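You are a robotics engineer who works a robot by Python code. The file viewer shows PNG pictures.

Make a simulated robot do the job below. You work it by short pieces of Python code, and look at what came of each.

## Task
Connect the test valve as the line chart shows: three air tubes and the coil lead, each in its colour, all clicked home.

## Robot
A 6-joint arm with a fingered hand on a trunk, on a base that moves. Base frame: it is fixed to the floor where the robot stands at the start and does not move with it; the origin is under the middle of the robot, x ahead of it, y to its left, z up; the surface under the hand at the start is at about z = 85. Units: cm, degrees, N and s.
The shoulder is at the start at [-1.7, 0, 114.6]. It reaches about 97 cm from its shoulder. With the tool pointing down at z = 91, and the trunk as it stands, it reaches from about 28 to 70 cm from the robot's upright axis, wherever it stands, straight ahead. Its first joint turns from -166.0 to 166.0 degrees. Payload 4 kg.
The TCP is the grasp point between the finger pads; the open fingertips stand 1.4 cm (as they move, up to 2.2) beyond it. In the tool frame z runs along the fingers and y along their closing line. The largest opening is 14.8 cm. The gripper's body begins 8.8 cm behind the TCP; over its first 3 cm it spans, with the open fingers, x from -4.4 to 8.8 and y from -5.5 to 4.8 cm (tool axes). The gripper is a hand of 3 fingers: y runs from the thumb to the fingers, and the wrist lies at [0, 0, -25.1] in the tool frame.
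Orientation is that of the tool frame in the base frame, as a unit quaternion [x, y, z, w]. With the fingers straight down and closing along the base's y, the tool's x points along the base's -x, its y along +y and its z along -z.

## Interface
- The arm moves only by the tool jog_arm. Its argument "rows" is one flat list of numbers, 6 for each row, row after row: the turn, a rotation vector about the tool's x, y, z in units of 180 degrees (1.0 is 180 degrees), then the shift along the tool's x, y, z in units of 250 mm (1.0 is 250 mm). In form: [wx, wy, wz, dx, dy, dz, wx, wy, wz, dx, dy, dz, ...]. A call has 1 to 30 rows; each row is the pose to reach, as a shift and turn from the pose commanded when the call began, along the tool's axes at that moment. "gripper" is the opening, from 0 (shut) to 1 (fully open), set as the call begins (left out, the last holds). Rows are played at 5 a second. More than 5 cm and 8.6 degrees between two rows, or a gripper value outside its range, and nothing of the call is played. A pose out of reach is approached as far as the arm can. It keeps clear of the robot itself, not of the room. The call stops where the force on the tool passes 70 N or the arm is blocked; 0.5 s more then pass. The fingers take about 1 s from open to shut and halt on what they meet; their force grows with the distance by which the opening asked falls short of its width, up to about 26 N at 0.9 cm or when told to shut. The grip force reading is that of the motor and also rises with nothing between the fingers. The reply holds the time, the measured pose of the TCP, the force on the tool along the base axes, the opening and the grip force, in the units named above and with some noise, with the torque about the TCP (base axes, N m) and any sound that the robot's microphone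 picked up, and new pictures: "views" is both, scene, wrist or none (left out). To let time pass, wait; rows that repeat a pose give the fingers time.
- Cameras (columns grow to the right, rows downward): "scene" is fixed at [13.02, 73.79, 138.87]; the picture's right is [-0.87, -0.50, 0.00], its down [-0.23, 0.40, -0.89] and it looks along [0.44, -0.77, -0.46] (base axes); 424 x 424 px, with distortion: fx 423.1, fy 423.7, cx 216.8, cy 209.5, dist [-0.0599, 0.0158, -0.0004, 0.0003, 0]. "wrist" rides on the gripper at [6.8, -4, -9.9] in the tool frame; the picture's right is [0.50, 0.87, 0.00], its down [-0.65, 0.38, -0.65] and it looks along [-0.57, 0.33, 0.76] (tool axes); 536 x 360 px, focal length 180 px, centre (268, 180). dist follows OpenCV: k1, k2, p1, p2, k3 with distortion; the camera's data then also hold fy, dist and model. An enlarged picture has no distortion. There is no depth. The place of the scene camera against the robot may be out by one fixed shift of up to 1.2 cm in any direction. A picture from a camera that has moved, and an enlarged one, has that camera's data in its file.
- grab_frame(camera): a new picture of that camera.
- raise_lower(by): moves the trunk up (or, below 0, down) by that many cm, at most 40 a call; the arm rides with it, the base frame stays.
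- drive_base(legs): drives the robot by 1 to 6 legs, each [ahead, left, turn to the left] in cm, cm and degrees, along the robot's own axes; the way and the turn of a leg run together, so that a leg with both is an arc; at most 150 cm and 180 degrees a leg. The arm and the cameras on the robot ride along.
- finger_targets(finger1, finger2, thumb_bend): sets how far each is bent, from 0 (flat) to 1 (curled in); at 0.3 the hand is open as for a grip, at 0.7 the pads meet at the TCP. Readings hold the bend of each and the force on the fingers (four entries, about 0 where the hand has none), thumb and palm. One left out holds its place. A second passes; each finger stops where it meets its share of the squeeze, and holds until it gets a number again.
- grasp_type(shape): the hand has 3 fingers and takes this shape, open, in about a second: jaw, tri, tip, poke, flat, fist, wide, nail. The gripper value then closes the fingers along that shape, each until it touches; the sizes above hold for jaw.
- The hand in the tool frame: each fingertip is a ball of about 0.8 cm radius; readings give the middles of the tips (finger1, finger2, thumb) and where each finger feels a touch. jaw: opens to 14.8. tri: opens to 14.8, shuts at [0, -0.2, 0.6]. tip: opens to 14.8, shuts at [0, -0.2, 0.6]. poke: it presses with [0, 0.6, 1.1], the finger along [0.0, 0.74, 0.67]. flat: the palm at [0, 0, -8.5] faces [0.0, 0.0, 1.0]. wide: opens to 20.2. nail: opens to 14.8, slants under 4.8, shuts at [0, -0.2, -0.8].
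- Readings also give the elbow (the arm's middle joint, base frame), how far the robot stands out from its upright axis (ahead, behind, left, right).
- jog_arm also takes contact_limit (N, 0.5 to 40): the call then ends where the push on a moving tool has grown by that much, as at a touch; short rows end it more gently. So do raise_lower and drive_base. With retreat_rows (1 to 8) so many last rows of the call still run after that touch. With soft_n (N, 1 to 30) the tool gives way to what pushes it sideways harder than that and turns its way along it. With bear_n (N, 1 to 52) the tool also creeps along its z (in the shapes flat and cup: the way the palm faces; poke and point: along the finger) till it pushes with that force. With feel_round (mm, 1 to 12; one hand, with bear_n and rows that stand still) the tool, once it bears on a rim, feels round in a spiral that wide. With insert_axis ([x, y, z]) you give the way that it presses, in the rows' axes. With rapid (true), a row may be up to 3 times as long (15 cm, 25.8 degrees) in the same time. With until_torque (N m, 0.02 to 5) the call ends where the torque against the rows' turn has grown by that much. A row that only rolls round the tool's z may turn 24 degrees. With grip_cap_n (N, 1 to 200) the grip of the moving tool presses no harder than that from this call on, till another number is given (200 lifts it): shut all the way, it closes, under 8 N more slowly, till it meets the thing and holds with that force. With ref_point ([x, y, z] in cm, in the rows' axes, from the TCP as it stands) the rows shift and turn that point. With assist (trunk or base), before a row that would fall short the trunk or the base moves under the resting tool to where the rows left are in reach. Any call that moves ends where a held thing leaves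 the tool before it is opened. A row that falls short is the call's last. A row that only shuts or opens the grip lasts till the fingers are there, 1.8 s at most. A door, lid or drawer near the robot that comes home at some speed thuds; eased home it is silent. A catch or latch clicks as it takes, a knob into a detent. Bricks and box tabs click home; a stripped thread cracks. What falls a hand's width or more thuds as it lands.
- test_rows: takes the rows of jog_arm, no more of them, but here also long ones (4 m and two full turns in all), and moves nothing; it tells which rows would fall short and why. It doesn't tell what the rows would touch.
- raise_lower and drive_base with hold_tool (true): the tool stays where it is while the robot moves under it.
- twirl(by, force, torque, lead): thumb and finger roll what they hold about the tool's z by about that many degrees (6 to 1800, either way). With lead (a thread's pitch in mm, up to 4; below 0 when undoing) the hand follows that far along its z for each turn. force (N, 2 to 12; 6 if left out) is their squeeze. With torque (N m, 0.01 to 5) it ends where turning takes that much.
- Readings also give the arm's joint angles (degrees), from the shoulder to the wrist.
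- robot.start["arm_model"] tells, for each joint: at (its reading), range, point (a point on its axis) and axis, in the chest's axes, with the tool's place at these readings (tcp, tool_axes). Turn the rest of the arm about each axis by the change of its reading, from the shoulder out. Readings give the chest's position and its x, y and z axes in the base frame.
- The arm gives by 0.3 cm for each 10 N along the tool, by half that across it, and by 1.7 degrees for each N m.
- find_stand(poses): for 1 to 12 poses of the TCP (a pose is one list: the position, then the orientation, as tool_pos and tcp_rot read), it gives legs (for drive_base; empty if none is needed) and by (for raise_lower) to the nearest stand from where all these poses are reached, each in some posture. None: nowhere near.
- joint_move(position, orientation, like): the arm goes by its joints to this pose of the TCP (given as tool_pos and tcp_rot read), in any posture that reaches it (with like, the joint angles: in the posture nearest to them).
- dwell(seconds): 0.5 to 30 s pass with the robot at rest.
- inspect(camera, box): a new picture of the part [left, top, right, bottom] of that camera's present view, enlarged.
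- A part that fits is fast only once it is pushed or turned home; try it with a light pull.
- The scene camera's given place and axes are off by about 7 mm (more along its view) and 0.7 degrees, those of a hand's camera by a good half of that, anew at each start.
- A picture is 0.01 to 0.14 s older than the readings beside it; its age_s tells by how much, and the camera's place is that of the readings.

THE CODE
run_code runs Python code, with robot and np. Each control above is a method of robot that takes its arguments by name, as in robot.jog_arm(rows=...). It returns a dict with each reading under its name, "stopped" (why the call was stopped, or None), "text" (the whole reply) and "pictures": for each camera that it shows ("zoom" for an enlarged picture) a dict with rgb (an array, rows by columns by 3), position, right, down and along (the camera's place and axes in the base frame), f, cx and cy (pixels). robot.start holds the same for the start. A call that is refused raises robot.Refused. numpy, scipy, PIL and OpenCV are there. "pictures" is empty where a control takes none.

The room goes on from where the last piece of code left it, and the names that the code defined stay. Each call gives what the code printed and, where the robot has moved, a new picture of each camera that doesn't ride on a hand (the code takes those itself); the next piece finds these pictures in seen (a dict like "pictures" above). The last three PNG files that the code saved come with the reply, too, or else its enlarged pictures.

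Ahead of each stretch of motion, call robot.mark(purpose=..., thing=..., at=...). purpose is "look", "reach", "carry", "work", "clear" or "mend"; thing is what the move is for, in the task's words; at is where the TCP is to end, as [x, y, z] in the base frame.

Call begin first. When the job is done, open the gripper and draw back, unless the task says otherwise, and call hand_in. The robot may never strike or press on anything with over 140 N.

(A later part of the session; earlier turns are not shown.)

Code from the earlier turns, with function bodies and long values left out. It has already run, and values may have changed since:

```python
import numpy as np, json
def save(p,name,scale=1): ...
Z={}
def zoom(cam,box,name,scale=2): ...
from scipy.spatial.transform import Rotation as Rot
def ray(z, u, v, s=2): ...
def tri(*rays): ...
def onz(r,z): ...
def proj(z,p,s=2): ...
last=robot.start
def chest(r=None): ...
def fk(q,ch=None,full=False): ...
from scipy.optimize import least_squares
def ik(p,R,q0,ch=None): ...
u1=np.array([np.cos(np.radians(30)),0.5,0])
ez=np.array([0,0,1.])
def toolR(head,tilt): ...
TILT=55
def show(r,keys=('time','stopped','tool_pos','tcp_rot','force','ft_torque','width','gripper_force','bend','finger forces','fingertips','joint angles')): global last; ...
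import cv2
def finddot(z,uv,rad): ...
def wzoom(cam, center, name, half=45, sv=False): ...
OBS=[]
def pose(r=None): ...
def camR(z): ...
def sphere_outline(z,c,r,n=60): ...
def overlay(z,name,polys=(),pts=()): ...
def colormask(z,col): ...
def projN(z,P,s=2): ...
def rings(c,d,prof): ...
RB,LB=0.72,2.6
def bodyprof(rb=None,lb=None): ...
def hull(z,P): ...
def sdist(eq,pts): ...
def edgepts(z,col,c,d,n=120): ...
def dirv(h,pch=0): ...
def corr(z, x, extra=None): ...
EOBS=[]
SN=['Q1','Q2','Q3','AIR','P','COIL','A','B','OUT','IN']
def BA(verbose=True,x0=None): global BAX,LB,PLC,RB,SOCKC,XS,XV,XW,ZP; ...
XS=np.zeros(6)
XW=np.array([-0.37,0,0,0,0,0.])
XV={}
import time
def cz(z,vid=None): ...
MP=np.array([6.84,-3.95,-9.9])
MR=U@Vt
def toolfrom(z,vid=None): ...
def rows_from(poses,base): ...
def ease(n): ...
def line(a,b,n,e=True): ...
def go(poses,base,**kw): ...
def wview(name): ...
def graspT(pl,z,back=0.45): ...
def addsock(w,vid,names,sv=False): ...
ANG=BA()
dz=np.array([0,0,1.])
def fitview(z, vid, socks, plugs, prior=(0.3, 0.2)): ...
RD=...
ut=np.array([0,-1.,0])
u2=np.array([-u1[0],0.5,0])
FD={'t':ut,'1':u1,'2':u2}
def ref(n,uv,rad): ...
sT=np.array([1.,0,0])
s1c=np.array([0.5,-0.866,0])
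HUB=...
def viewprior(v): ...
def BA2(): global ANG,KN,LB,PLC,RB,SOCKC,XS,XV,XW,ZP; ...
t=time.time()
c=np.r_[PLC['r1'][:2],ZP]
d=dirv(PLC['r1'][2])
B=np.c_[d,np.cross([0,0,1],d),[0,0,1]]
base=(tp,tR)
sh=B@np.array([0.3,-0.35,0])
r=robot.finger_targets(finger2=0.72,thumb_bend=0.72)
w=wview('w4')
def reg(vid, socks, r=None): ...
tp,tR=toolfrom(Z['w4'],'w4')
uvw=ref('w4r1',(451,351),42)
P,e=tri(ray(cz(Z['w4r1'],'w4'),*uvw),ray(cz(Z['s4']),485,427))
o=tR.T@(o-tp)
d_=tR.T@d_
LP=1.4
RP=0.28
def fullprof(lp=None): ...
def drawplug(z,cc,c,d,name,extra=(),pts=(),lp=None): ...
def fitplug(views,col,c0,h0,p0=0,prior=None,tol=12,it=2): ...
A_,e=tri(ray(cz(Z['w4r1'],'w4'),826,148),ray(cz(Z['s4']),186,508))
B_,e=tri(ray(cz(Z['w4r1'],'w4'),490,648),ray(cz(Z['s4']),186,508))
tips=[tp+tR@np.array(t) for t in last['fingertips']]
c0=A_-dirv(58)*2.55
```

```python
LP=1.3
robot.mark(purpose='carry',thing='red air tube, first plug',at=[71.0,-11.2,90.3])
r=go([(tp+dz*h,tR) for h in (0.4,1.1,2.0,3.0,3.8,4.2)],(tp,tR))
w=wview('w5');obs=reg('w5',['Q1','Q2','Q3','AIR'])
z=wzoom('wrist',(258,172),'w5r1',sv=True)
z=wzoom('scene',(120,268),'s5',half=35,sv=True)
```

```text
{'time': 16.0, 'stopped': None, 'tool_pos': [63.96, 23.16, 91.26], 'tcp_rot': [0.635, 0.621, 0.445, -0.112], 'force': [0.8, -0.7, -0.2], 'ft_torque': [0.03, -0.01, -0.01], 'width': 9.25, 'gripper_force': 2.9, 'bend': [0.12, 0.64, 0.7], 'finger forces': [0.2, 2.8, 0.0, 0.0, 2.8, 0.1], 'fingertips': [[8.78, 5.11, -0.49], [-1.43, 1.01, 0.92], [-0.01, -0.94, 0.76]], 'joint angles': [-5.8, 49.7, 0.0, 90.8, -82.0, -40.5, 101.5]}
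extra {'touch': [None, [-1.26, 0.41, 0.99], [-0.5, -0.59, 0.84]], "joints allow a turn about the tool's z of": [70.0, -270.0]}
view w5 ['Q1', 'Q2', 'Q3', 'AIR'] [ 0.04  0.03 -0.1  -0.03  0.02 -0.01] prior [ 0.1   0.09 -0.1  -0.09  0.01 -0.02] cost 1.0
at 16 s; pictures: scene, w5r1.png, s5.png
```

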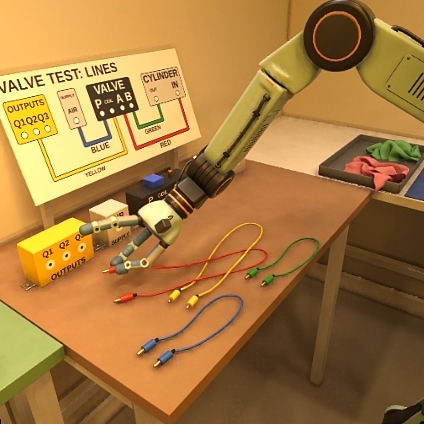

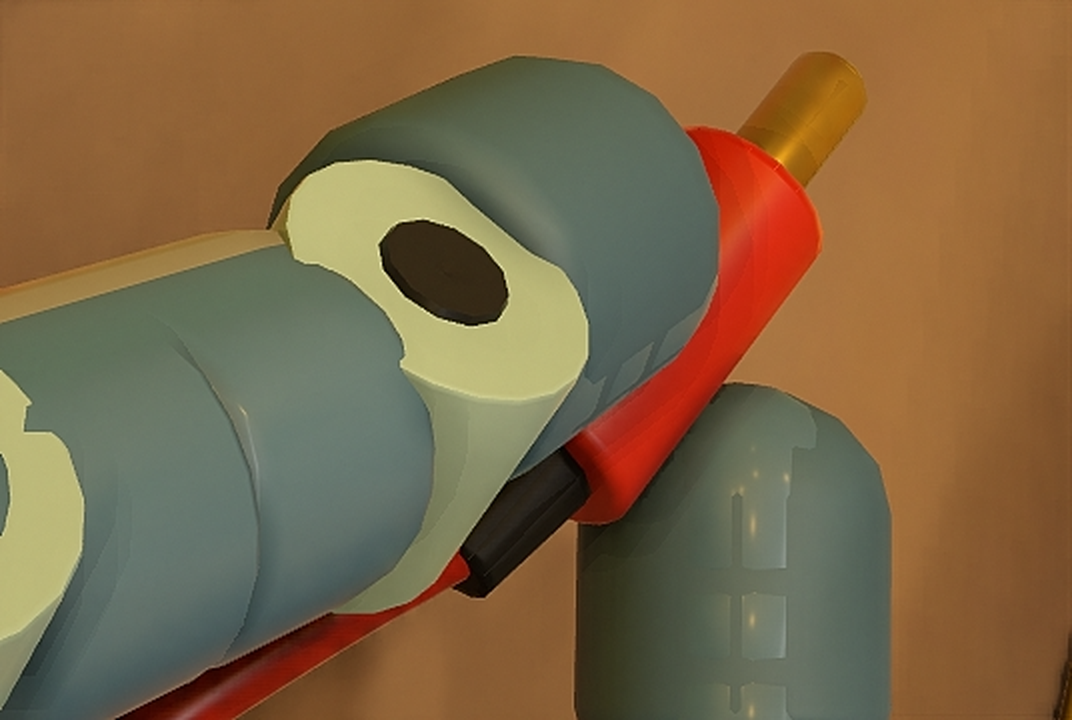

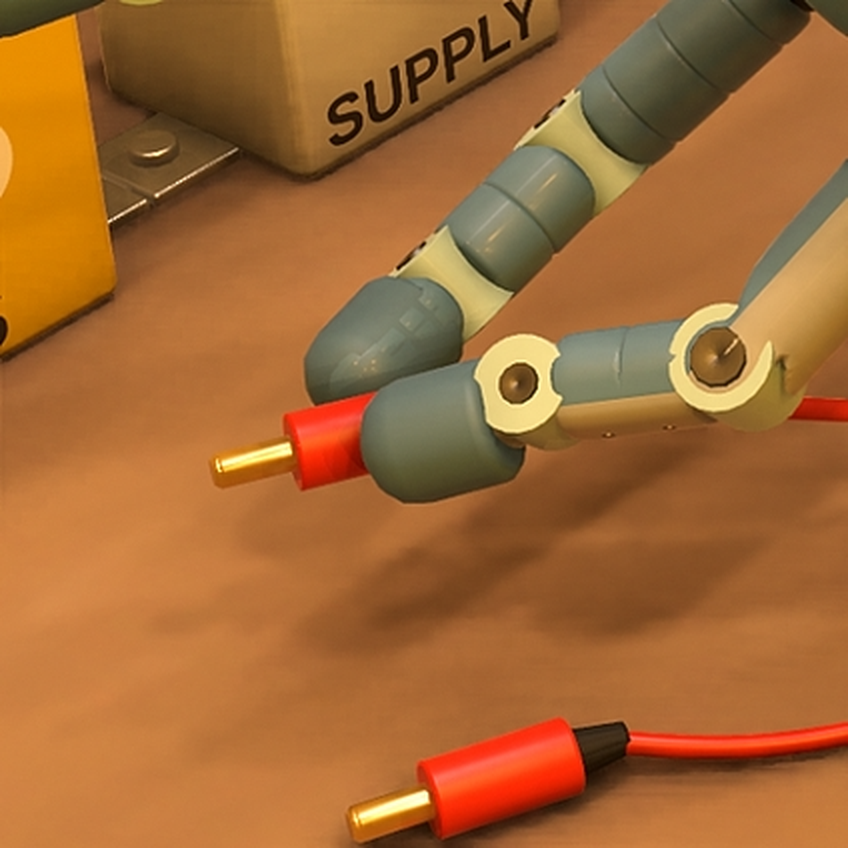

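```python
def gradimg(z):
    if 'G' not in z:
        a=cv2.resize(np.array(z['rgb']).astype(np.float32),None,fx=2,fy=2,interpolation=cv2.INTER_CUBIC);z['G']=cv2.GaussianBlur(a,(0,0),1.2)
    return z['G']
from scipy.ndimage import map_coordinates
def pinedges(z,cc,c,d,lp,rng,n=36):
    # edge search along the outline of the pin, outside the body's outline
    hp,eq=hull(cc,rings(c,d,fullprof(lp)));_,eb=hull(cc,rings(c,d,bodyprof()))
    G=gradimg(z);P=np.vstack([hp,hp[:1]]);L=np.r_[0,np.cumsum(np.linalg.norm(np.diff(P,axis=0),axis=1))]
    out=[];ts=np.arange(-rng,rng+.1,0.5)
    for s in np.linspace(0,L[-1],n,endpoint=False):
        q=np.array([np.interp(s,L,P[:,0]),np.interp(s,L,P[:,1])])
        if sdist(eb,q[None])[0]<rng*0.8+2: continue
        nn=eq[np.argmax(eq[:,:2]@q+eq[:,2]),:2];pts=q+np.outer(ts,nn)
        v=np.stack([map_coordinates(G[...,i],[pts[:,1],pts[:,0]],order=1,mode='nearest') for i in range(3)],1)
        g=np.linalg.norm(np.gradient(v,axis=0),axis=1)*np.exp(-0.5*(ts/rng)**2);j=np.argmax(g)
        if 0<j<len(ts)-1 and g[j]>1.0: out.append(pts[j])
    return np.array(out).reshape(-1,2)
def fitplug2(views,col,x0,lp,prior=None,usepin=True):
    x=np.array(x0,float)
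    E=[edgepts(z,col,x[:3],dirv(x[3],x[4]),150) for z,cc in views]
    for it,(cs,rng) in enumerate([(6,None),(2,7),(1.5,4),(1.2,3)]):
        PE=[pinedges(z,cc,x[:3],dirv(x[3],x[4]),lp,rng) if rng and usepin else np.zeros((0,2)) for z,cc in views]
        def f(x):
            res=[];d=dirv(x[3],x[4])
            for (z,cc),q,pe in zip(views,E,PE):
                _,eq=hull(cc,rings(x[:3],d,bodyprof()));e=sdist(eq,q)+0.5;res.append(np.sign(e)*np.sqrt(2*np.log1p((e/cs)**2))*0.4)
                if len(pe):
                    _,eq=hull(cc,rings(x[:3],d,fullprof(lp)));e=sdist(eq,pe);res.append(np.sign(e)*np.sqrt(2*np.log1p((e/cs)**2))*0.6)
            if prior: res.append(prior(x))
            return np.concatenate(res)
        s=least_squares(f,x,x_scale=[0.1,0.1,0.1,2,2]);x=s.x
    sd=np.sqrt(np.diag(np.linalg.pinv(s.jac.T@s.jac)))
    for j,((z,cc),q,pe) in enumerate(zip(views,E,PE)): drawplug(z,cc,x[:3],dirv(x[3],x[4]),'o%d.png'%j,pts=np.vstack([q[::2],pe]),lp=lp)
    return x,sd
tp,tR=toolfrom(Z['w5'],'w5')
vw=(Z['w5r1'],cz(Z['w5r1'],'w5'));vs=(Z['s5'],cz(Z['s5']))
A_,e=tri(ray(vw[1],834,83),ray(vs[1],215,472));print(A_,e)
x,sd=fitplug2([vw,vs],'red',np.r_[A_-dirv(57)*2.47,57,0],LP);print(x,sd)
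def plugframe(tR):
    # forward, left, up of the nominal grip
    X=tR@(u1*np.cos(np.radians(TILT))+ez*np.sin(np.radians(TILT)));Zu=tR@(u1*np.sin(np.radians(TILT))-ez*np.cos(np.radians(TILT)));return np.c_[X,np.cross(Zu,X),Zu]
B=plugframe(tR)
print('centre',B.T@(x[:3]-tp),'dir',B.T@dirv(x[3],x[4]),[B.T@tR@np.array(t) for t in last['fingertips'][1:]])
```

```text
[66.03 25.59 89.88] [0.0, 0.0]
[64.59 23.59 89.89 55.26  0.34] [0.01 0.   0.01 0.16 0.2 ]
centre [ 0.78 -0.33 -1.35] dir [ 1.   -0.06  0.01] [array([ 0.33, -1.59, -1.13]), array([ 0.35,  0.81, -0.83])]
at 16 s; pictures: o0.png, o1.png
```

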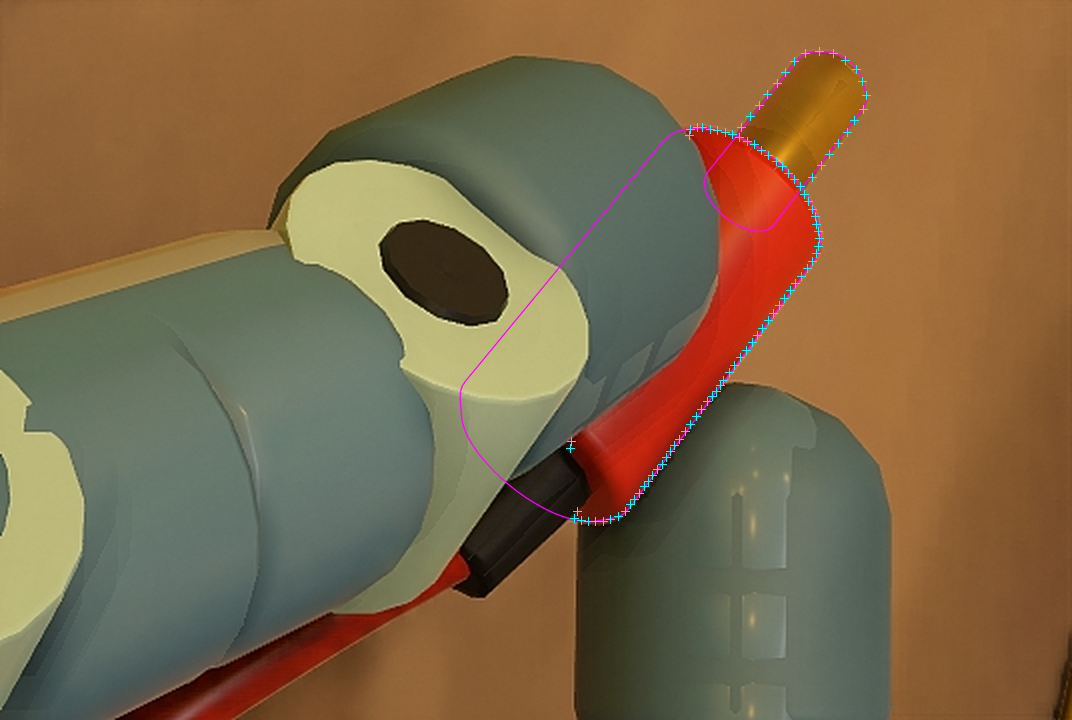

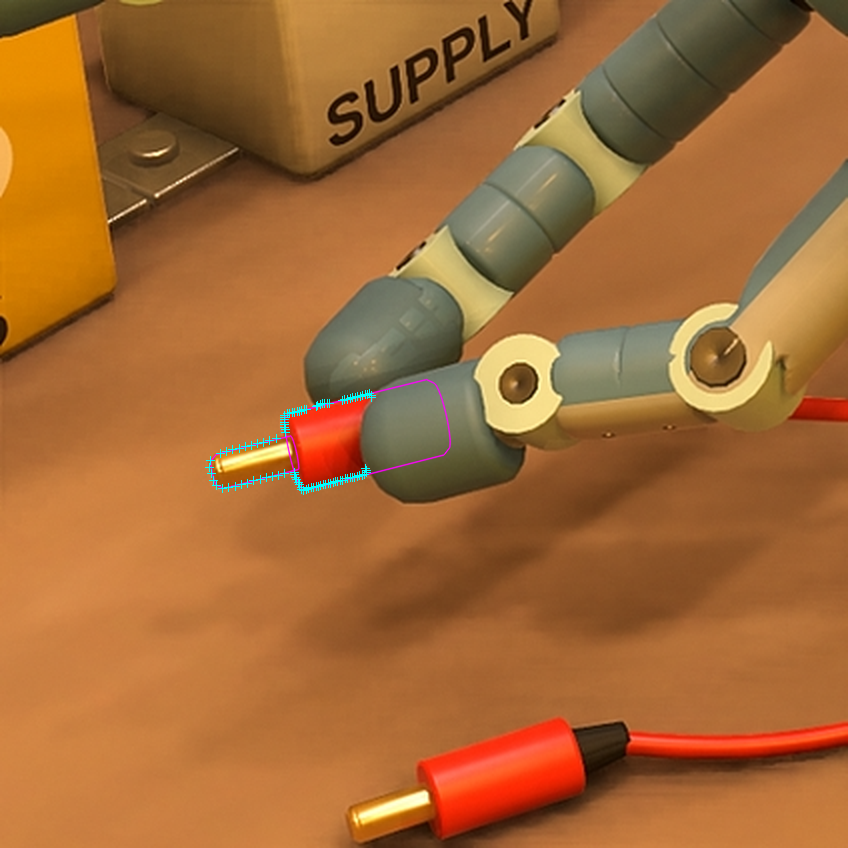

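```python
NH=-ANG;NV=dirv(NH)
def inhand(x,tp,tR): return tR.T@(x[:3]-tp),tR.T@dirv(x[3],x[4])
def aligned(ih,sock,gap,lp):
    # tool pose that puts the pin tip gap cm before the socket, plug along the socket's axis
    R0=toolR(NH,TILT);d=R0@ih[1];ax=np.cross(d,NV);R=Rot.from_rotvec(ax/np.linalg.norm(ax)*np.arcsin(np.linalg.norm(ax))).as_matrix()@R0
    c=SOCKC[sock]-NV*(gap+lp+LB/2);return c-R@ih[0],R
def bez(P,s):
    P=[np.array(p,float) for p in P]
    while len(P)>1: P=[a+(b-a)*s for a,b in zip(P[:-1],P[1:])]
    return P[0]
def curve(a,mids,b,n,rs=(0,1)):
    # Bezier path by arc length; heading and the rest of the turn blend along it
    P=[a[0]]+list(mids)+[b[0]];ss=np.linspace(0,1,200);Q=np.array([bez(P,s) for s in ss]);L=np.r_[0,np.cumsum(np.linalg.norm(np.diff(Q,axis=0),axis=1))];L/=L[-1]
    def hd(R): X=plugframe(R)[:,0];return np.degrees(np.arctan2(X[1],X[0]))
    ha,hb=hd(a[1]),hd(b[1]);ha=ha+360*(ha<-90);hb=hb+360*(hb<-90)
    ea=Rot.from_matrix(toolR(ha,TILT).T@a[1]).as_rotvec();eb=Rot.from_matrix(toolR(hb,TILT).T@b[1]).as_rotvec();out=[]
    for e in ease(n):
        t=np.clip((e-rs[0])/(rs[1]-rs[0]),0,1)
        out.append((np.array([np.interp(e,L,Q[:,i]) for i in range(3)]),toolR(ha+(hb-ha)*t,TILT)@Rot.from_rotvec(ea+(eb-ea)*t).as_matrix()))
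    return out
def check(poses,base):
    q=np.array(last['joint angles']);Q=[]
    for p_,R_ in poses: q,e=ik(p_,R_,q);Q.append(np.r_[q,e])
    Q=np.array(Q);print('joints min',Q.min(0).round(0),'max',Q.max(0).round(0),'step',np.abs(np.diff(Q,axis=0)).max(0).round(0))
    print(robot.test_rows(rows=rows_from(poses,base))['text'])
IH=inhand(x,tp,tR);T=aligned(IH,'A',1.2,LP)
poses=curve((tp,tR),[tp+np.array([-1,-8,3]),T[0]-NV*8+np.array([0,3,2.5])],T,18,rs=(0,0.92));check(poses,(tp,tR))
robot.mark(purpose='carry',thing='red air tube, first plug, to valve A',at=[float(v) for v in T[0]])
r=go(poses,(tp,tR))
w=wview('w6');obs=reg('w6',['P','COIL','A','B','OUT']);save(w,'w.png',2)
z=wzoom('wrist',(266,165),'w6p',sv=True)
z=wzoom('scene',proj(cz(Z['s2']|{'f':423.1,'cx':216.8,'cy':209.5}),SOCKC['A']-NV*2,1),'s6',half=35,sv=True)
```

```text
joints min [ -5.  40.   0.  92. -81. -40.  68.   0.] max [ 11.  49.   0. 112. -12. -28. 100.   0.] step [2. 1. 0. 3. 7. 1. 3. 0.]
every row is in reach
fingertips at the last pose, as now bent (base frame): [[74.8, -10.5, 99.0], [69.5, -11.8, 89.3], [69.6, -9.5, 89.7]]
{'time': 19.9, 'stopped': None, 'tool_pos': [69.27, -10.24, 90.46], 'tcp_rot': [0.865, 0.212, 0.437, 0.125], 'force': [-0.4, -0.7, 0.0], 'ft_torque': [-0.02, 0.02, -0.01], 'width': 9.24, 'gripper_force': 2.9, 'bend': [0.12, 0.64, 0.7], 'finger forces': [0.1, 2.8, 0.1, 0.0, 2.6, 0.0], 'fingertips': [[8.78, 5.11, -0.49], [-1.43, 1.01, 0.92], [-0.01, -0.94, 0.76]], 'joint angles': [10.4, 47.2, 0.0, 99.1, -15.9, -27.3, 70.6]}
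extra {'touch': [None, [-1.18, 0.45, 1.01], [-0.5, -0.55, 0.83]], "joints allow a turn about the tool's z of": [100.0, -240.0]}
view w6 ['COIL', 'A', 'B'] [-0.02  0.02 -0.06  0.01  0.02 -0.06] prior [-0.06  0.   -0.09 -0.09  0.06 -0.07] cost 1.2
at 20 s; pictures: scene, w.png, w6p.png, s6.png
```

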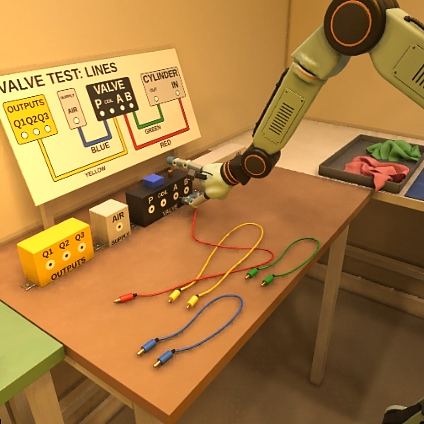

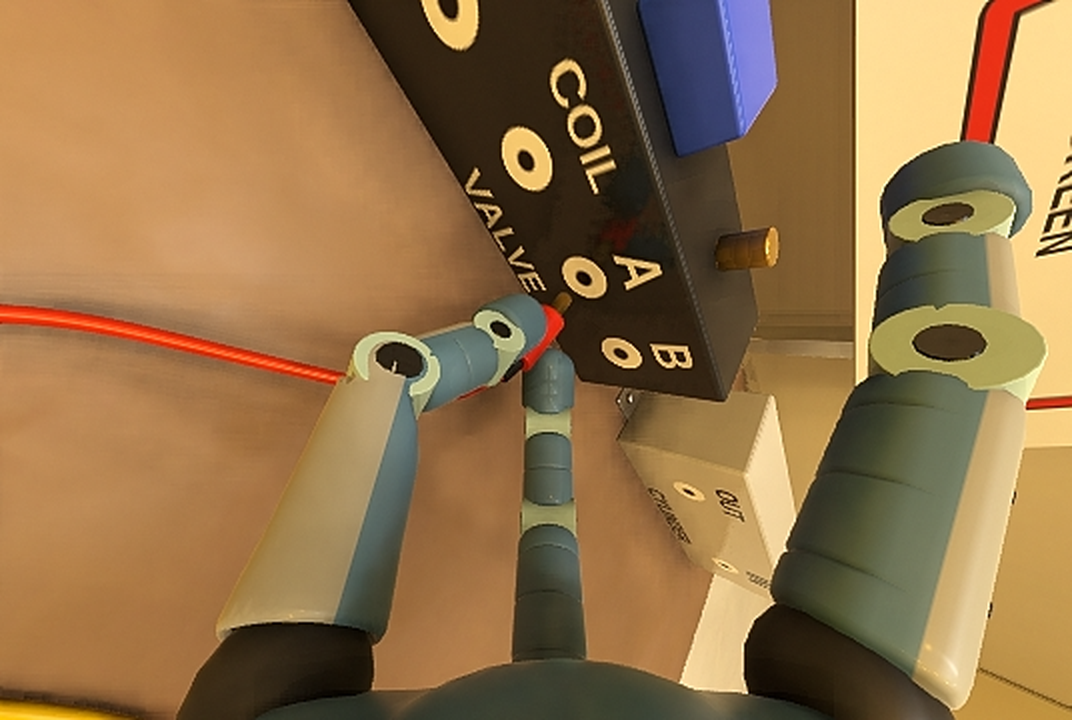

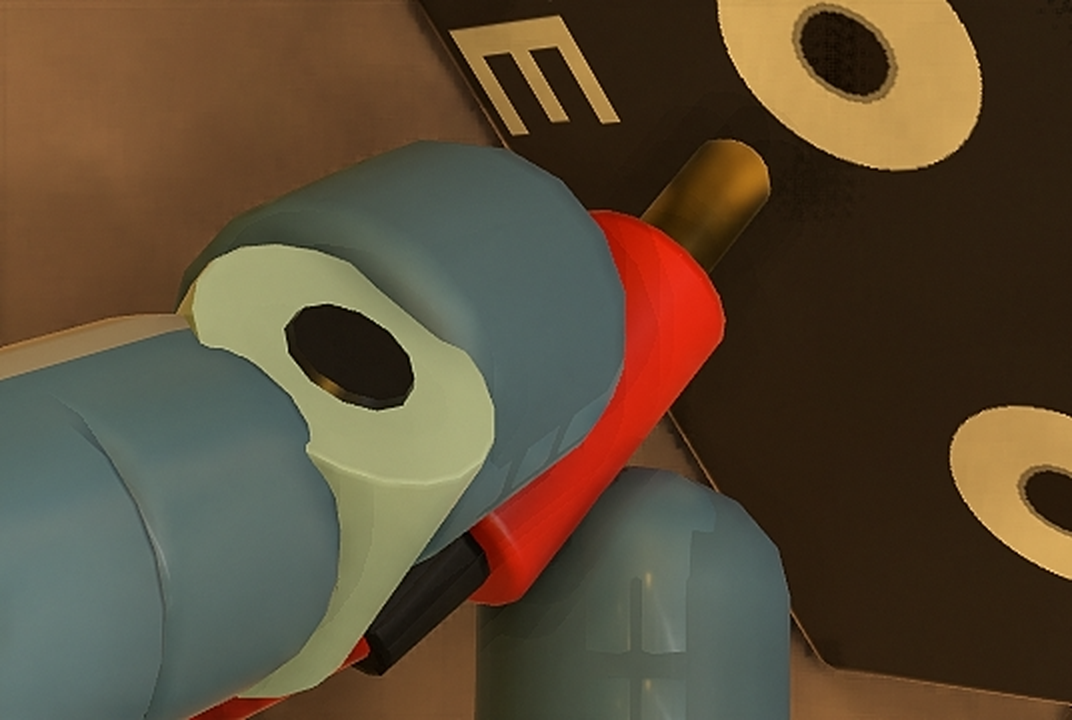

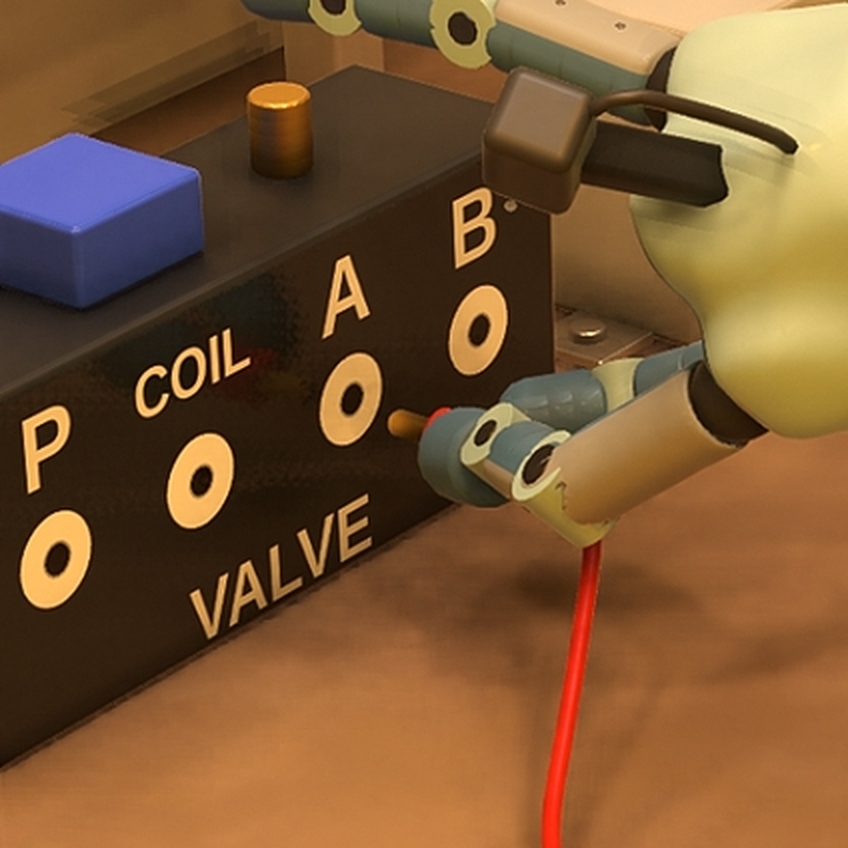

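```python
for z,k,uv in obs: OBS.append(('wrist','w6',z,k,uv))
addsock(Z['w6'],'w6',['OUT','IN'])
import io,contextlib
def quietBA():
    b=io.StringIO()
    with contextlib.redirect_stdout(b): BA2()
    s=b.getvalue();print(s[s.index('cost'):])
quietBA();NH=-ANG;NV=dirv(NH);NB=np.c_[NV,np.cross([0,0,1],NV),[0,0,1]]
def fitplug3(views,col,x0,lp,prior=None,draw=True):
    # views: (picture, camera, use body, use pin)
    x=np.array(x0,float)
    E=[edgepts(z,col,x[:3],dirv(x[3],x[4]),150) if ub else np.zeros((0,2)) for z,cc,ub,up in views]
    for it,(cs,rng) in enumerate([(6,None),(2,7),(1.5,4),(1.2,3)]):
        PE=[pinedges(z,cc,x[:3],dirv(x[3],x[4]),lp,rng) if rng and up else np.zeros((0,2)) for z,cc,ub,up in views]
        def f(x):
            res=[];d=dirv(x[3],x[4])
            for (z,cc,ub,up),q,pe in zip(views,E,PE):
                if len(q): _,eq=hull(cc,rings(x[:3],d,bodyprof()));e=sdist(eq,q)+0.5;res.append(np.sign(e)*np.sqrt(2*np.log1p((e/cs)**2))*0.4)
                if len(pe): _,eq=hull(cc,rings(x[:3],d,fullprof(lp)));e=sdist(eq,pe);res.append(np.sign(e)*np.sqrt(2*np.log1p((e/cs)**2))*0.6)
            if prior: res.append(prior(x))
            return np.concatenate(res)
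        s=least_squares(f,x,x_scale=[0.1,0.1,0.1,2,2]);x=s.x
    sd=np.sqrt(np.diag(np.linalg.pinv(s.jac.T@s.jac)))
    if draw:
        for j,((z,cc,ub,up),q,pe) in enumerate(zip(views,E,PE)): drawplug(z,cc,x[:3],dirv(x[3],x[4]),'o%d.png'%j,pts=np.vstack([q[::3],pe]),lp=lp)
    return x,sd
def predict(ih,tp,tR):
    d=tR@ih[1];return np.r_[tp+tR@ih[0],np.degrees(np.arctan2(d[1],d[0])),np.degrees(np.arcsin(d[2]))]
def report(x,sock,lp):
    tip=x[:3]+dirv(x[3],x[4])*(LB/2+lp);print('tip rel',NB.T@(tip-SOCKC[sock]),'front rel',NB.T@(x[:3]+dirv(x[3],x[4])*LB/2-SOCKC[sock]),'yaw',round(x[3]-NH,1),'pitch',round(x[4],1))
# in-hand pose again, with the refined cameras
reg('w5',[],{'tool_pos':RD['w5'][0],'tcp_rot':RD['w5'][1]}) if False else None
tp,tR=toolfrom(Z['w6'],'w6');x0=predict(IH,tp,tR);report(x0,'A',LP)
vw=(Z['w6p'],cz(Z['w6p'],'w6'),1,1);vs=(Z['s6'],cz(Z['s6']),0,1)
x,sd=fitplug3([vw],'red',x0,LP,draw=False);print(sd);report(x,'A',LP)
x,sd=fitplug3([vw,vs],'red',x,LP);print(sd);report(x,'A',LP)
print(proj(vs[1],SOCKC['A']),(finddot(Z['s6'],proj(vs[1],SOCKC['A'],1),12)[0]+0.5)*2-0.5,proj(vw[1],SOCKC['A']))
```

```text
OUT [265.61 180.65] None 43.0
IN [266.71 180.36] None 33.6
cost 78.84603354260581 n 1091
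scene [-0.45  0.22  1.28  0.24  0.38  0.17] [0.15 0.11 0.16 0.04 0.08 0.04]
wrist [-0.27 -0.16  0.45 -0.16 -0.2  -0.02] [0.02 0.07 0.08 0.06 0.06 0.06]
views {'w0': array([ 0.04,  0.06, -0.09, -0.03, -0.05,  0.  ]), 'w1': array([-0.  ,  0.04,  0.02, -0.12, -0.01,  0.04]), 'w2': array([ 0.04, -0.06,  0.04,  0.01,  0.  , -0.01]), 'w3': array([ 0.13, -0.02, -0.2 , -0.03, -0.01,  0.04]), 'w4': array([ 0.05,  0.06, -0.19, -0.01, -0.04, -0.01]), 'w5': array([ 0.04,  0.03, -0.1 , -0.03,  0.02, -0.01]), 'w6': array([-0.02,  0.01, -0.06,  0.  ,  0.02, -0.06])}
ang 5.842888316260884 0.07715620897608406 zp 85.72259335894616 0.09809149891434715 rb,lb 0.6349049850429348 2.410979592123867 K {('A', 1): array([ 6.66, -4.7 ]), ('A', 2): array([ 7.84, -1.51]), ('B', 1): array([ 5.5 , -4.12]), ('B', 2): array([ 3.59, -1.31]), ('C', 2): array([ 3.17, -1.34]), ('F', 1): array([ 7.27, -5.2 ]), ('F', 2): array([ 9.19, -2.4 ])} [0.9  0.82]
{'Q1': [77.77, 28.32, 89.26], 'Q2': [77.36, 24.34, 89.26], 'Q3': [76.95, 20.36, 89.26], 'AIR': [75.83, 9.42, 89.26], 'P': [74.71, -1.53, 89.26], 'COIL': [74.25, -6.01, 89.26], 'A': [73.74, -10.99, 89.26], 'B': [73.29, -15.47, 89.26], 'OUT': [71.91, -28.9, 89.26], 'IN': [70.59, -41.84, 89.26]}
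{'b1': [49.21, 33.43, 79.02], 'b2': [45.35, 34.15, 78.88], 'g1': [42.94, 6.15, 79.48], 'g2': [39.07, 6.84, 79.57], 'r1': [64.03, 23.41, 58.17], 'r2': [60.66, 25.47, 58.53], 'y1': [52.97, 20.39, 92.88], 'y2': [49.0, 20.18, 93.09]}

tip rel [-1.21  0.03 -0.15] front rel [-2.51  0.02 -0.14] yaw 0.1 pitch -0.3
[0.02 0.02 0.03 0.39 0.5 ]
tip rel [-1.16  0.06 -0.05] front rel [-2.45  0.01 -0.14] yaw 2.1 pitch 4.2
[0.02 0.02 0.02 0.2  0.27]
tip rel [-1.17 -0.05 -0.2 ] front rel [-2.47 -0.02 -0.19] yaw -1.2 pitch -0.4
[351.37 398.59] [351.56 398.96] [843.98  52.94]
at 20 s; pictures: o0.png, o1.png
```

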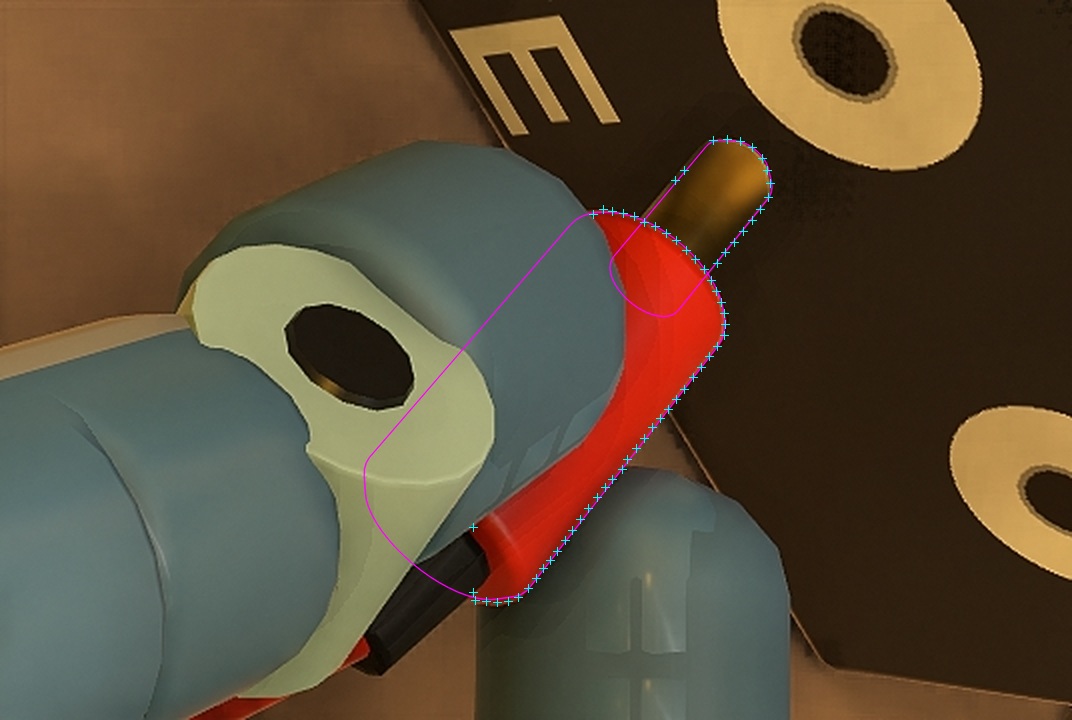

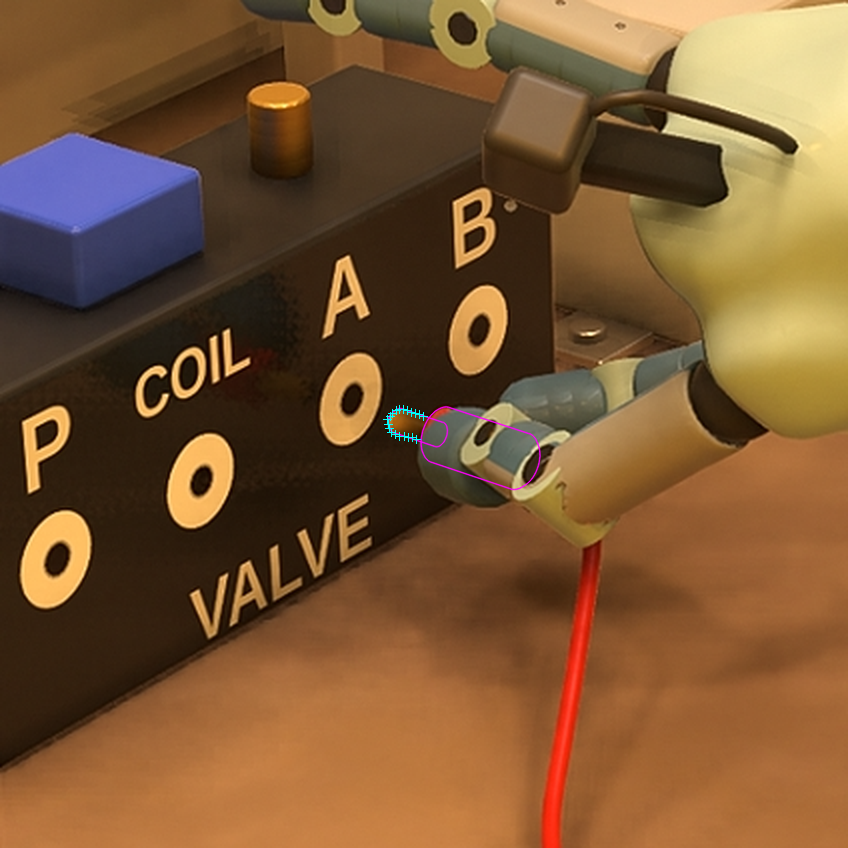

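```python
SCN={'f':423.1,'cx':216.8,'cy':209.5}
def spx(P): return proj(cz(Z['s2']|SCN),P,1)
VN=[6]
def look(sock,col,lp,ih,socks=None,usescene=True,half=45):
    VN[0]+=1;vid='w%d'%VN[0];w=wview(vid)
    i=SN.index(sock);obs=reg(vid,socks or SN[max(0,i-2):i+3])
    tp,tR=toolfrom(w,vid);x0=predict(ih,tp,tR)
    z=wzoom('wrist',proj(cz(w,vid),x0[:3]+dirv(x0[3],x0[4])*1.5,1),vid+'p',half=half)
    zs=wzoom('scene',spx(SOCKC[sock]-NV*2),vid+'s',half=35)
    print('predicted:',end=' ');report(x0,sock,lp)
    return vid,tp,tR,x0,(z,cz(z,vid),1,1),(zs,cz(zs),0,1)
sh=NB@np.array([1.0,0.0,0.17])
robot.mark(purpose='work',thing='red air tube, first plug, into valve A',at=[float(v) for v in tp+NB@np.array([2.5,0,0.17])])
r=go([(tp+NB@np.array([0.45,0,0.14]),tR),(tp+NB@np.array([0.85,0,0.17]),tR),(tp+sh,tR)],(tp,tR))
vid,tp,tR,x0,vw,vs=look('A','red',LP,IH)
x,sd=fitplug3([vw,vs],'red',x0,LP);report(x,'A',LP)
```

```text
{'time': 20.7, 'stopped': None, 'tool_pos': [70.25, -10.17, 90.48], 'tcp_rot': [0.865, 0.212, 0.437, 0.125], 'force': [-0.4, 0.0, 0.1], 'ft_torque': [0.01, 0.03, 0.0], 'width': 9.24, 'gripper_force': 2.7, 'bend': [0.12, 0.64, 0.7], 'finger forces': [0.0, 2.6, 0.0, 0.0, 2.6, 0.0], 'fingertips': [[8.78, 5.11, -0.49], [-1.43, 1.01, 0.92], [-0.01, -0.94, 0.76]], 'joint angles': [10.3, 47.9, 0.0, 97.0, -16.5, -25.8, 71.4]}
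extra {'touch': [None, [-1.14, 0.35, 1.01], [-0.57, -0.56, 0.81]], "joints allow a turn about the tool's z of": [100.0, -240.0]}
view w7 ['COIL', 'A', 'B'] [-0.02 -0.03 -0.08 -0.    0.02 -0.05] prior [-0.02  0.12 -0.21 -0.03  0.08 -0.01] cost 4.1
predicted: tip rel [-0.26  0.03 -0.02] front rel [-1.56  0.03 -0.02] yaw 0.1 pitch -0.2
tip rel [-0.24  0.   -0.01] front rel [-1.54  0.01 -0.03] yaw -0.4 pitch 0.9
at 21 s; pictures: scene, o0.png, o1.png
```

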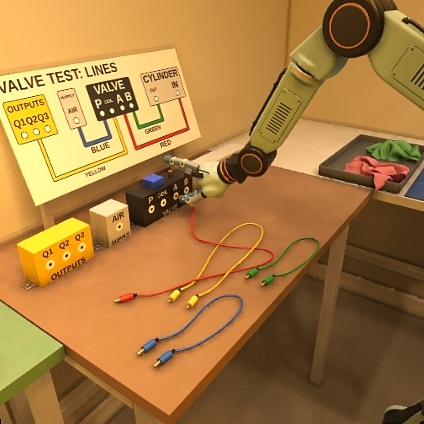

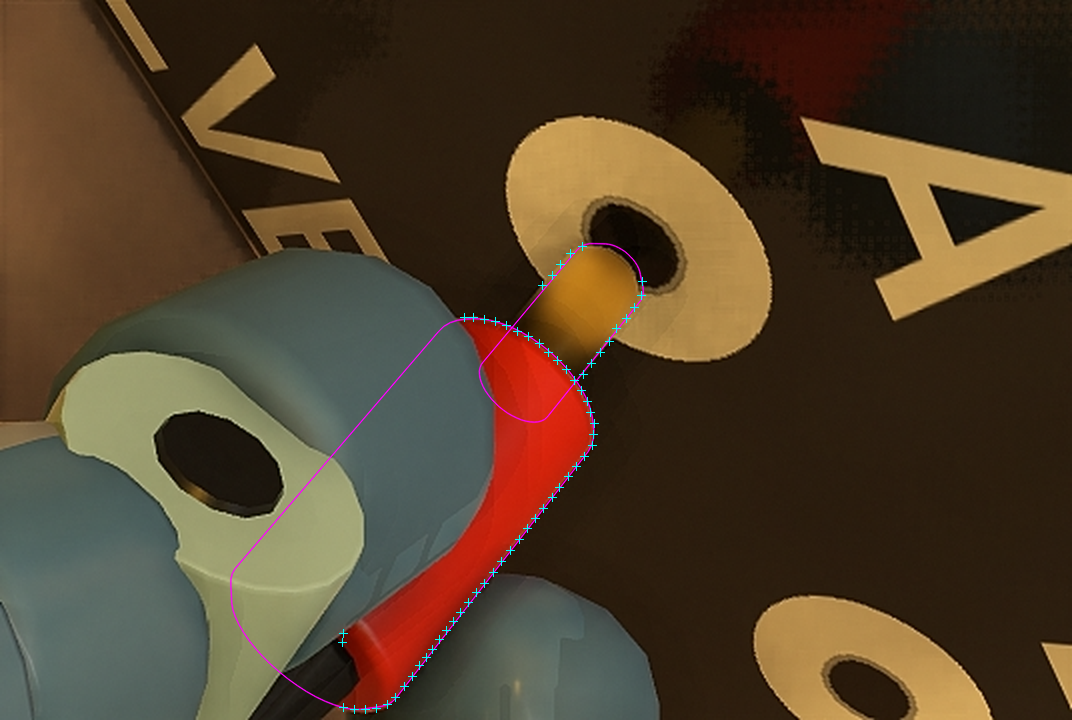

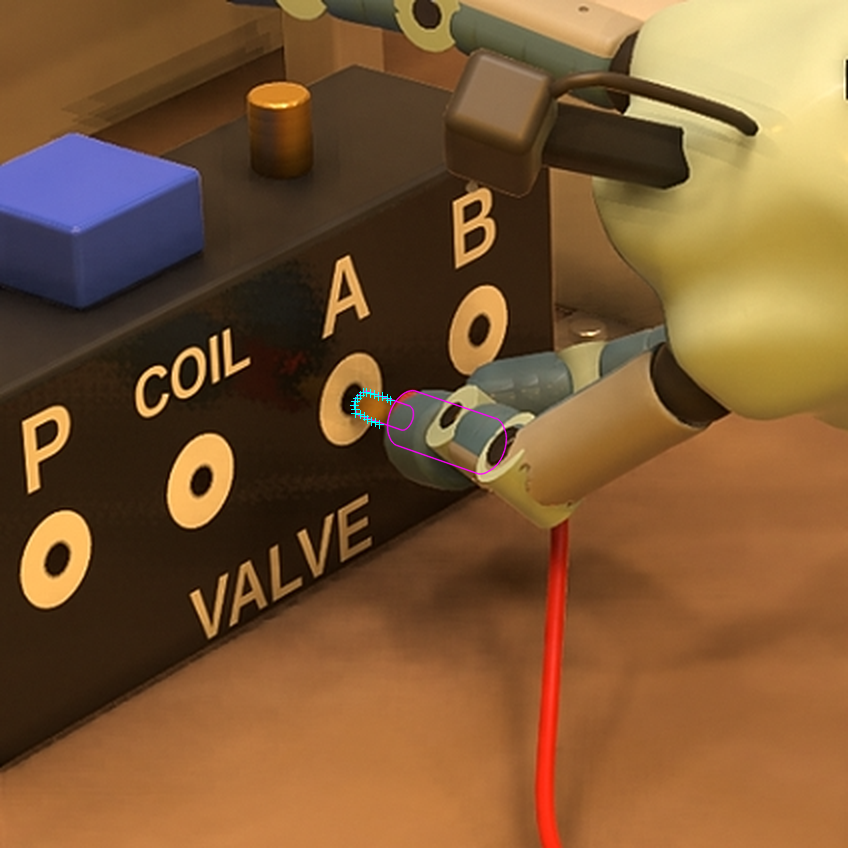

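```python
r=go([(tp+NV*s,tR) for s in np.arange(0.2,1.81,0.2)],(tp,tR),contact_limit=3);print(r['text'])
vid,tp,tR,x0,vw,vs=look('A','red',LP,IH)
x,sd=fitplug3([vw[:3]+(0,)],'red',x0,LP,prior=lambda x:np.r_[(NB.T@(x[:3]+dirv(x[3],x[4])*(LB/2+0.5)-SOCKC['A']))[1:]/0.04,(x[3]-NH)/3,x[4]/3]);report(x,'A',LP)
save(vs[0],'s.png',2)
```

```text
{'time': 22.1, 'stopped': 'stopped in row 5: the held thing left the tool; the commanded pose is now the measured one', 'tool_pos': [70.89, -10.42, 90.69], 'tcp_rot': [0.865, 0.211, 0.438, 0.125], 'force': [0.8, 1.2, 0.5], 'ft_torque': [-0.01, -0.01, 0.01], 'width': 9.01, 'gripper_force': 0.1, 'bend': [0.12, 0.67, 0.72], 'finger forces': [0.0, 0.0, 0.0, 0.1, 0.1, 0.0], 'fingertips': [[8.78, 5.11, -0.49], [-1.1, 0.63, 0.65], [-0.03, -0.47, 0.44]], 'joint angles': [10.2, 48.4, 0.0, 95.6, -17.0, -24.9, 71.9]}
extra {"joints allow a turn about the tool's z of": [100.0, -240.0], 'stopped in row 5': 'the held thing left the tool; the commanded pose is now the measured one'}
time: 22.1
tool_pos: [70.89, -10.42, 90.69]
tcp_rot: [0.865, 0.211, 0.438, 0.125]
force: [0.8, 1.2, 0.5]
ft_torque: [-0.01, -0.01, 0.01]
width: 9.01
gripper_force: 0.1
shape: fingers
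bend: [0.12, 0.67, 0.72]
finger forces: [0.0, 0.0, 0.0, 0.1, 0.1, 0.0]
fingertips: [[8.78, 5.11, -0.49], [-1.1, 0.63, 0.65], [-0.03, -0.47, 0.44]]
joint angles: [10.2, 48.4, 0.0, 95.6, -17.0, -24.9, 71.9]
elbow: [30.51, -5.55, 133.51]
joints allow a turn about the tool's z of: [100.0, -240.0]
trunk travel left (down, up): [-29.4, 2.3]
robot x, y, heading: [0.22, 0.36, -0.1]
stands out: [77.4, 26.1, 34.5, 26.0]
chest position: [-4.71, 0.17, 115.01]
chest axes: [[0.9942, 0.0, -0.108], [0.0, 1.0, 0.0], [0.108, 0.0, 0.9942]]
stopped in row 5: the held thing left the tool; the commanded pose is now the measured one
view w8 ['P', 'COIL', 'A', 'B'] [ 0.12 -0.08 -0.05  0.02 -0.02 -0.08] prior [ 0.13 -0.1  -0.04  0.11 -0.05 -0.11] cost 1.9
predicted: tip rel [0.38 0.02 0.05] front rel [-0.92  0.02  0.05] yaw 0.1 pitch -0.2
Traceback (most recent call last):
  File "code25", line 4, in <module>
    x,sd=fitplug3([vw[:3]+(0,)],'red',x0,LP,prior=lambda x:np.r_[(NB.T@(x[:3]+dirv(x[3],x[4])*(LB/2+0.5)-SOCKC['A']))[1:]/0.04,(x[3]-NH)/3,x[4]/3]);report(x,'A',LP)
         ~~~~~~~~^^^^^^^^^^^^^^^^^^^^^^^^^^^^^^^^^^^^^^^^^^^^^^^^^^^^^^^^^^^^^^^^^^^^^^^^^^^^^^^^^^^^^^^^^^^^^^^^^^^^^^^^^^^^^^^^^^^^^^^^^^^^^^^^^^
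  File "code23", line 13, in fitplug3
    E=[edgepts(z,col,x[:3],dirv(x[3],x[4]),150) if ub else np.zeros((0,2)) for z,cc,ub,up in views]
       ~~~~~~~^^^^^^^^^^^^^^^^^^^^^^^^^^^^^^^^^
  File "code12", line 34, in edgepts
    q=max(cs,key=lambda q:cv2.pointPolygonTest(q,(float(u[0]),float(u[1])),True))[:,0,:].astype(float)
      ~~~^^^^^^^^^^^^^^^^^^^^^^^^^^^^^^^^^^^^^^^^^^^^^^^^^^^^^^^^^^^^^^^^^^^^^^^^
ValueError: max() iterable argument is empty
at 22 s; pictures: scene, 105_zoom.png, 106_zoom.png, 107_zoom.png
```

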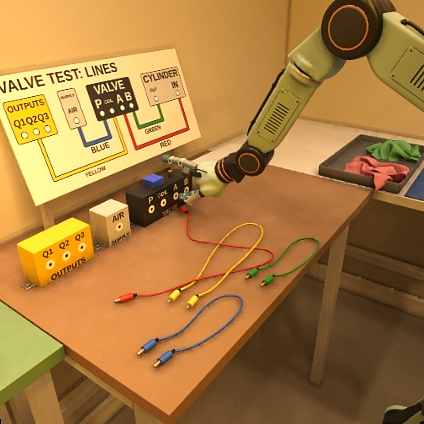

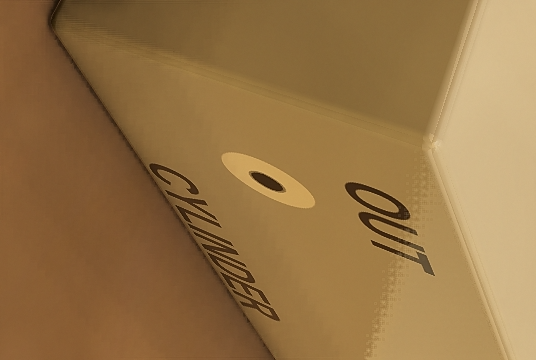

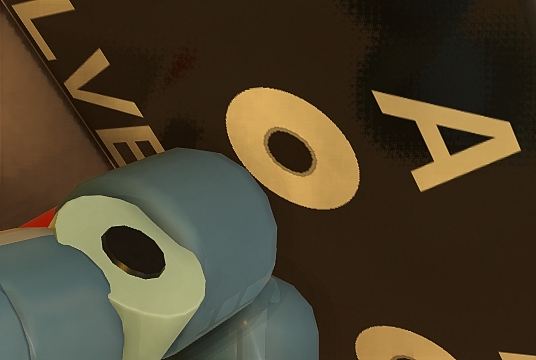

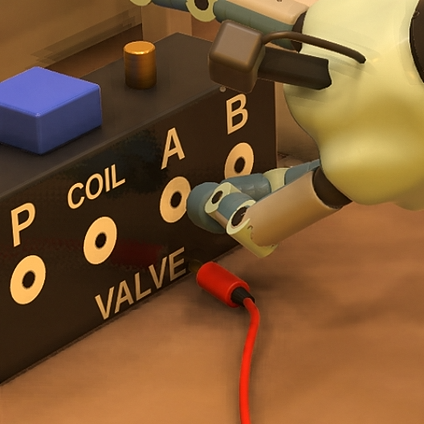

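```python
w=Z['w8'];save(w,'w.png',2)
zs=wzoom('scene',(186,208),'s8',half=25,sv=True)
P=[onz(ray(cz(zs),*p),ZP) for p in [(400,380),(470,440)]]
def tableplug(views,col,x0,lp):
    return fitplug3(views,col,x0,lp,prior=lambda x:np.array([(x[2]-ZP)/0.01,x[4]/0.1]))
c0=onz(ray(cz(Z['w8s']),440,562),ZP);print(c0)
x,sd=tableplug([(zs,cz(zs),1,0)],'red',np.r_[c0,0,0],LP);print(x,sd);report(x,'A',LP)
```

```text
[ 71.56 -11.01  85.72]
[ 71.28 -10.78  85.72 -24.29   0.02] [0.02 0.02 0.01 0.47 0.1 ]
tip rel [-0.09 -0.83 -3.54] front rel [-1.33 -0.42 -3.54] yaw -18.4 pitch 0.0
at 22 s; pictures: w.png, s8.png, o0.png
```

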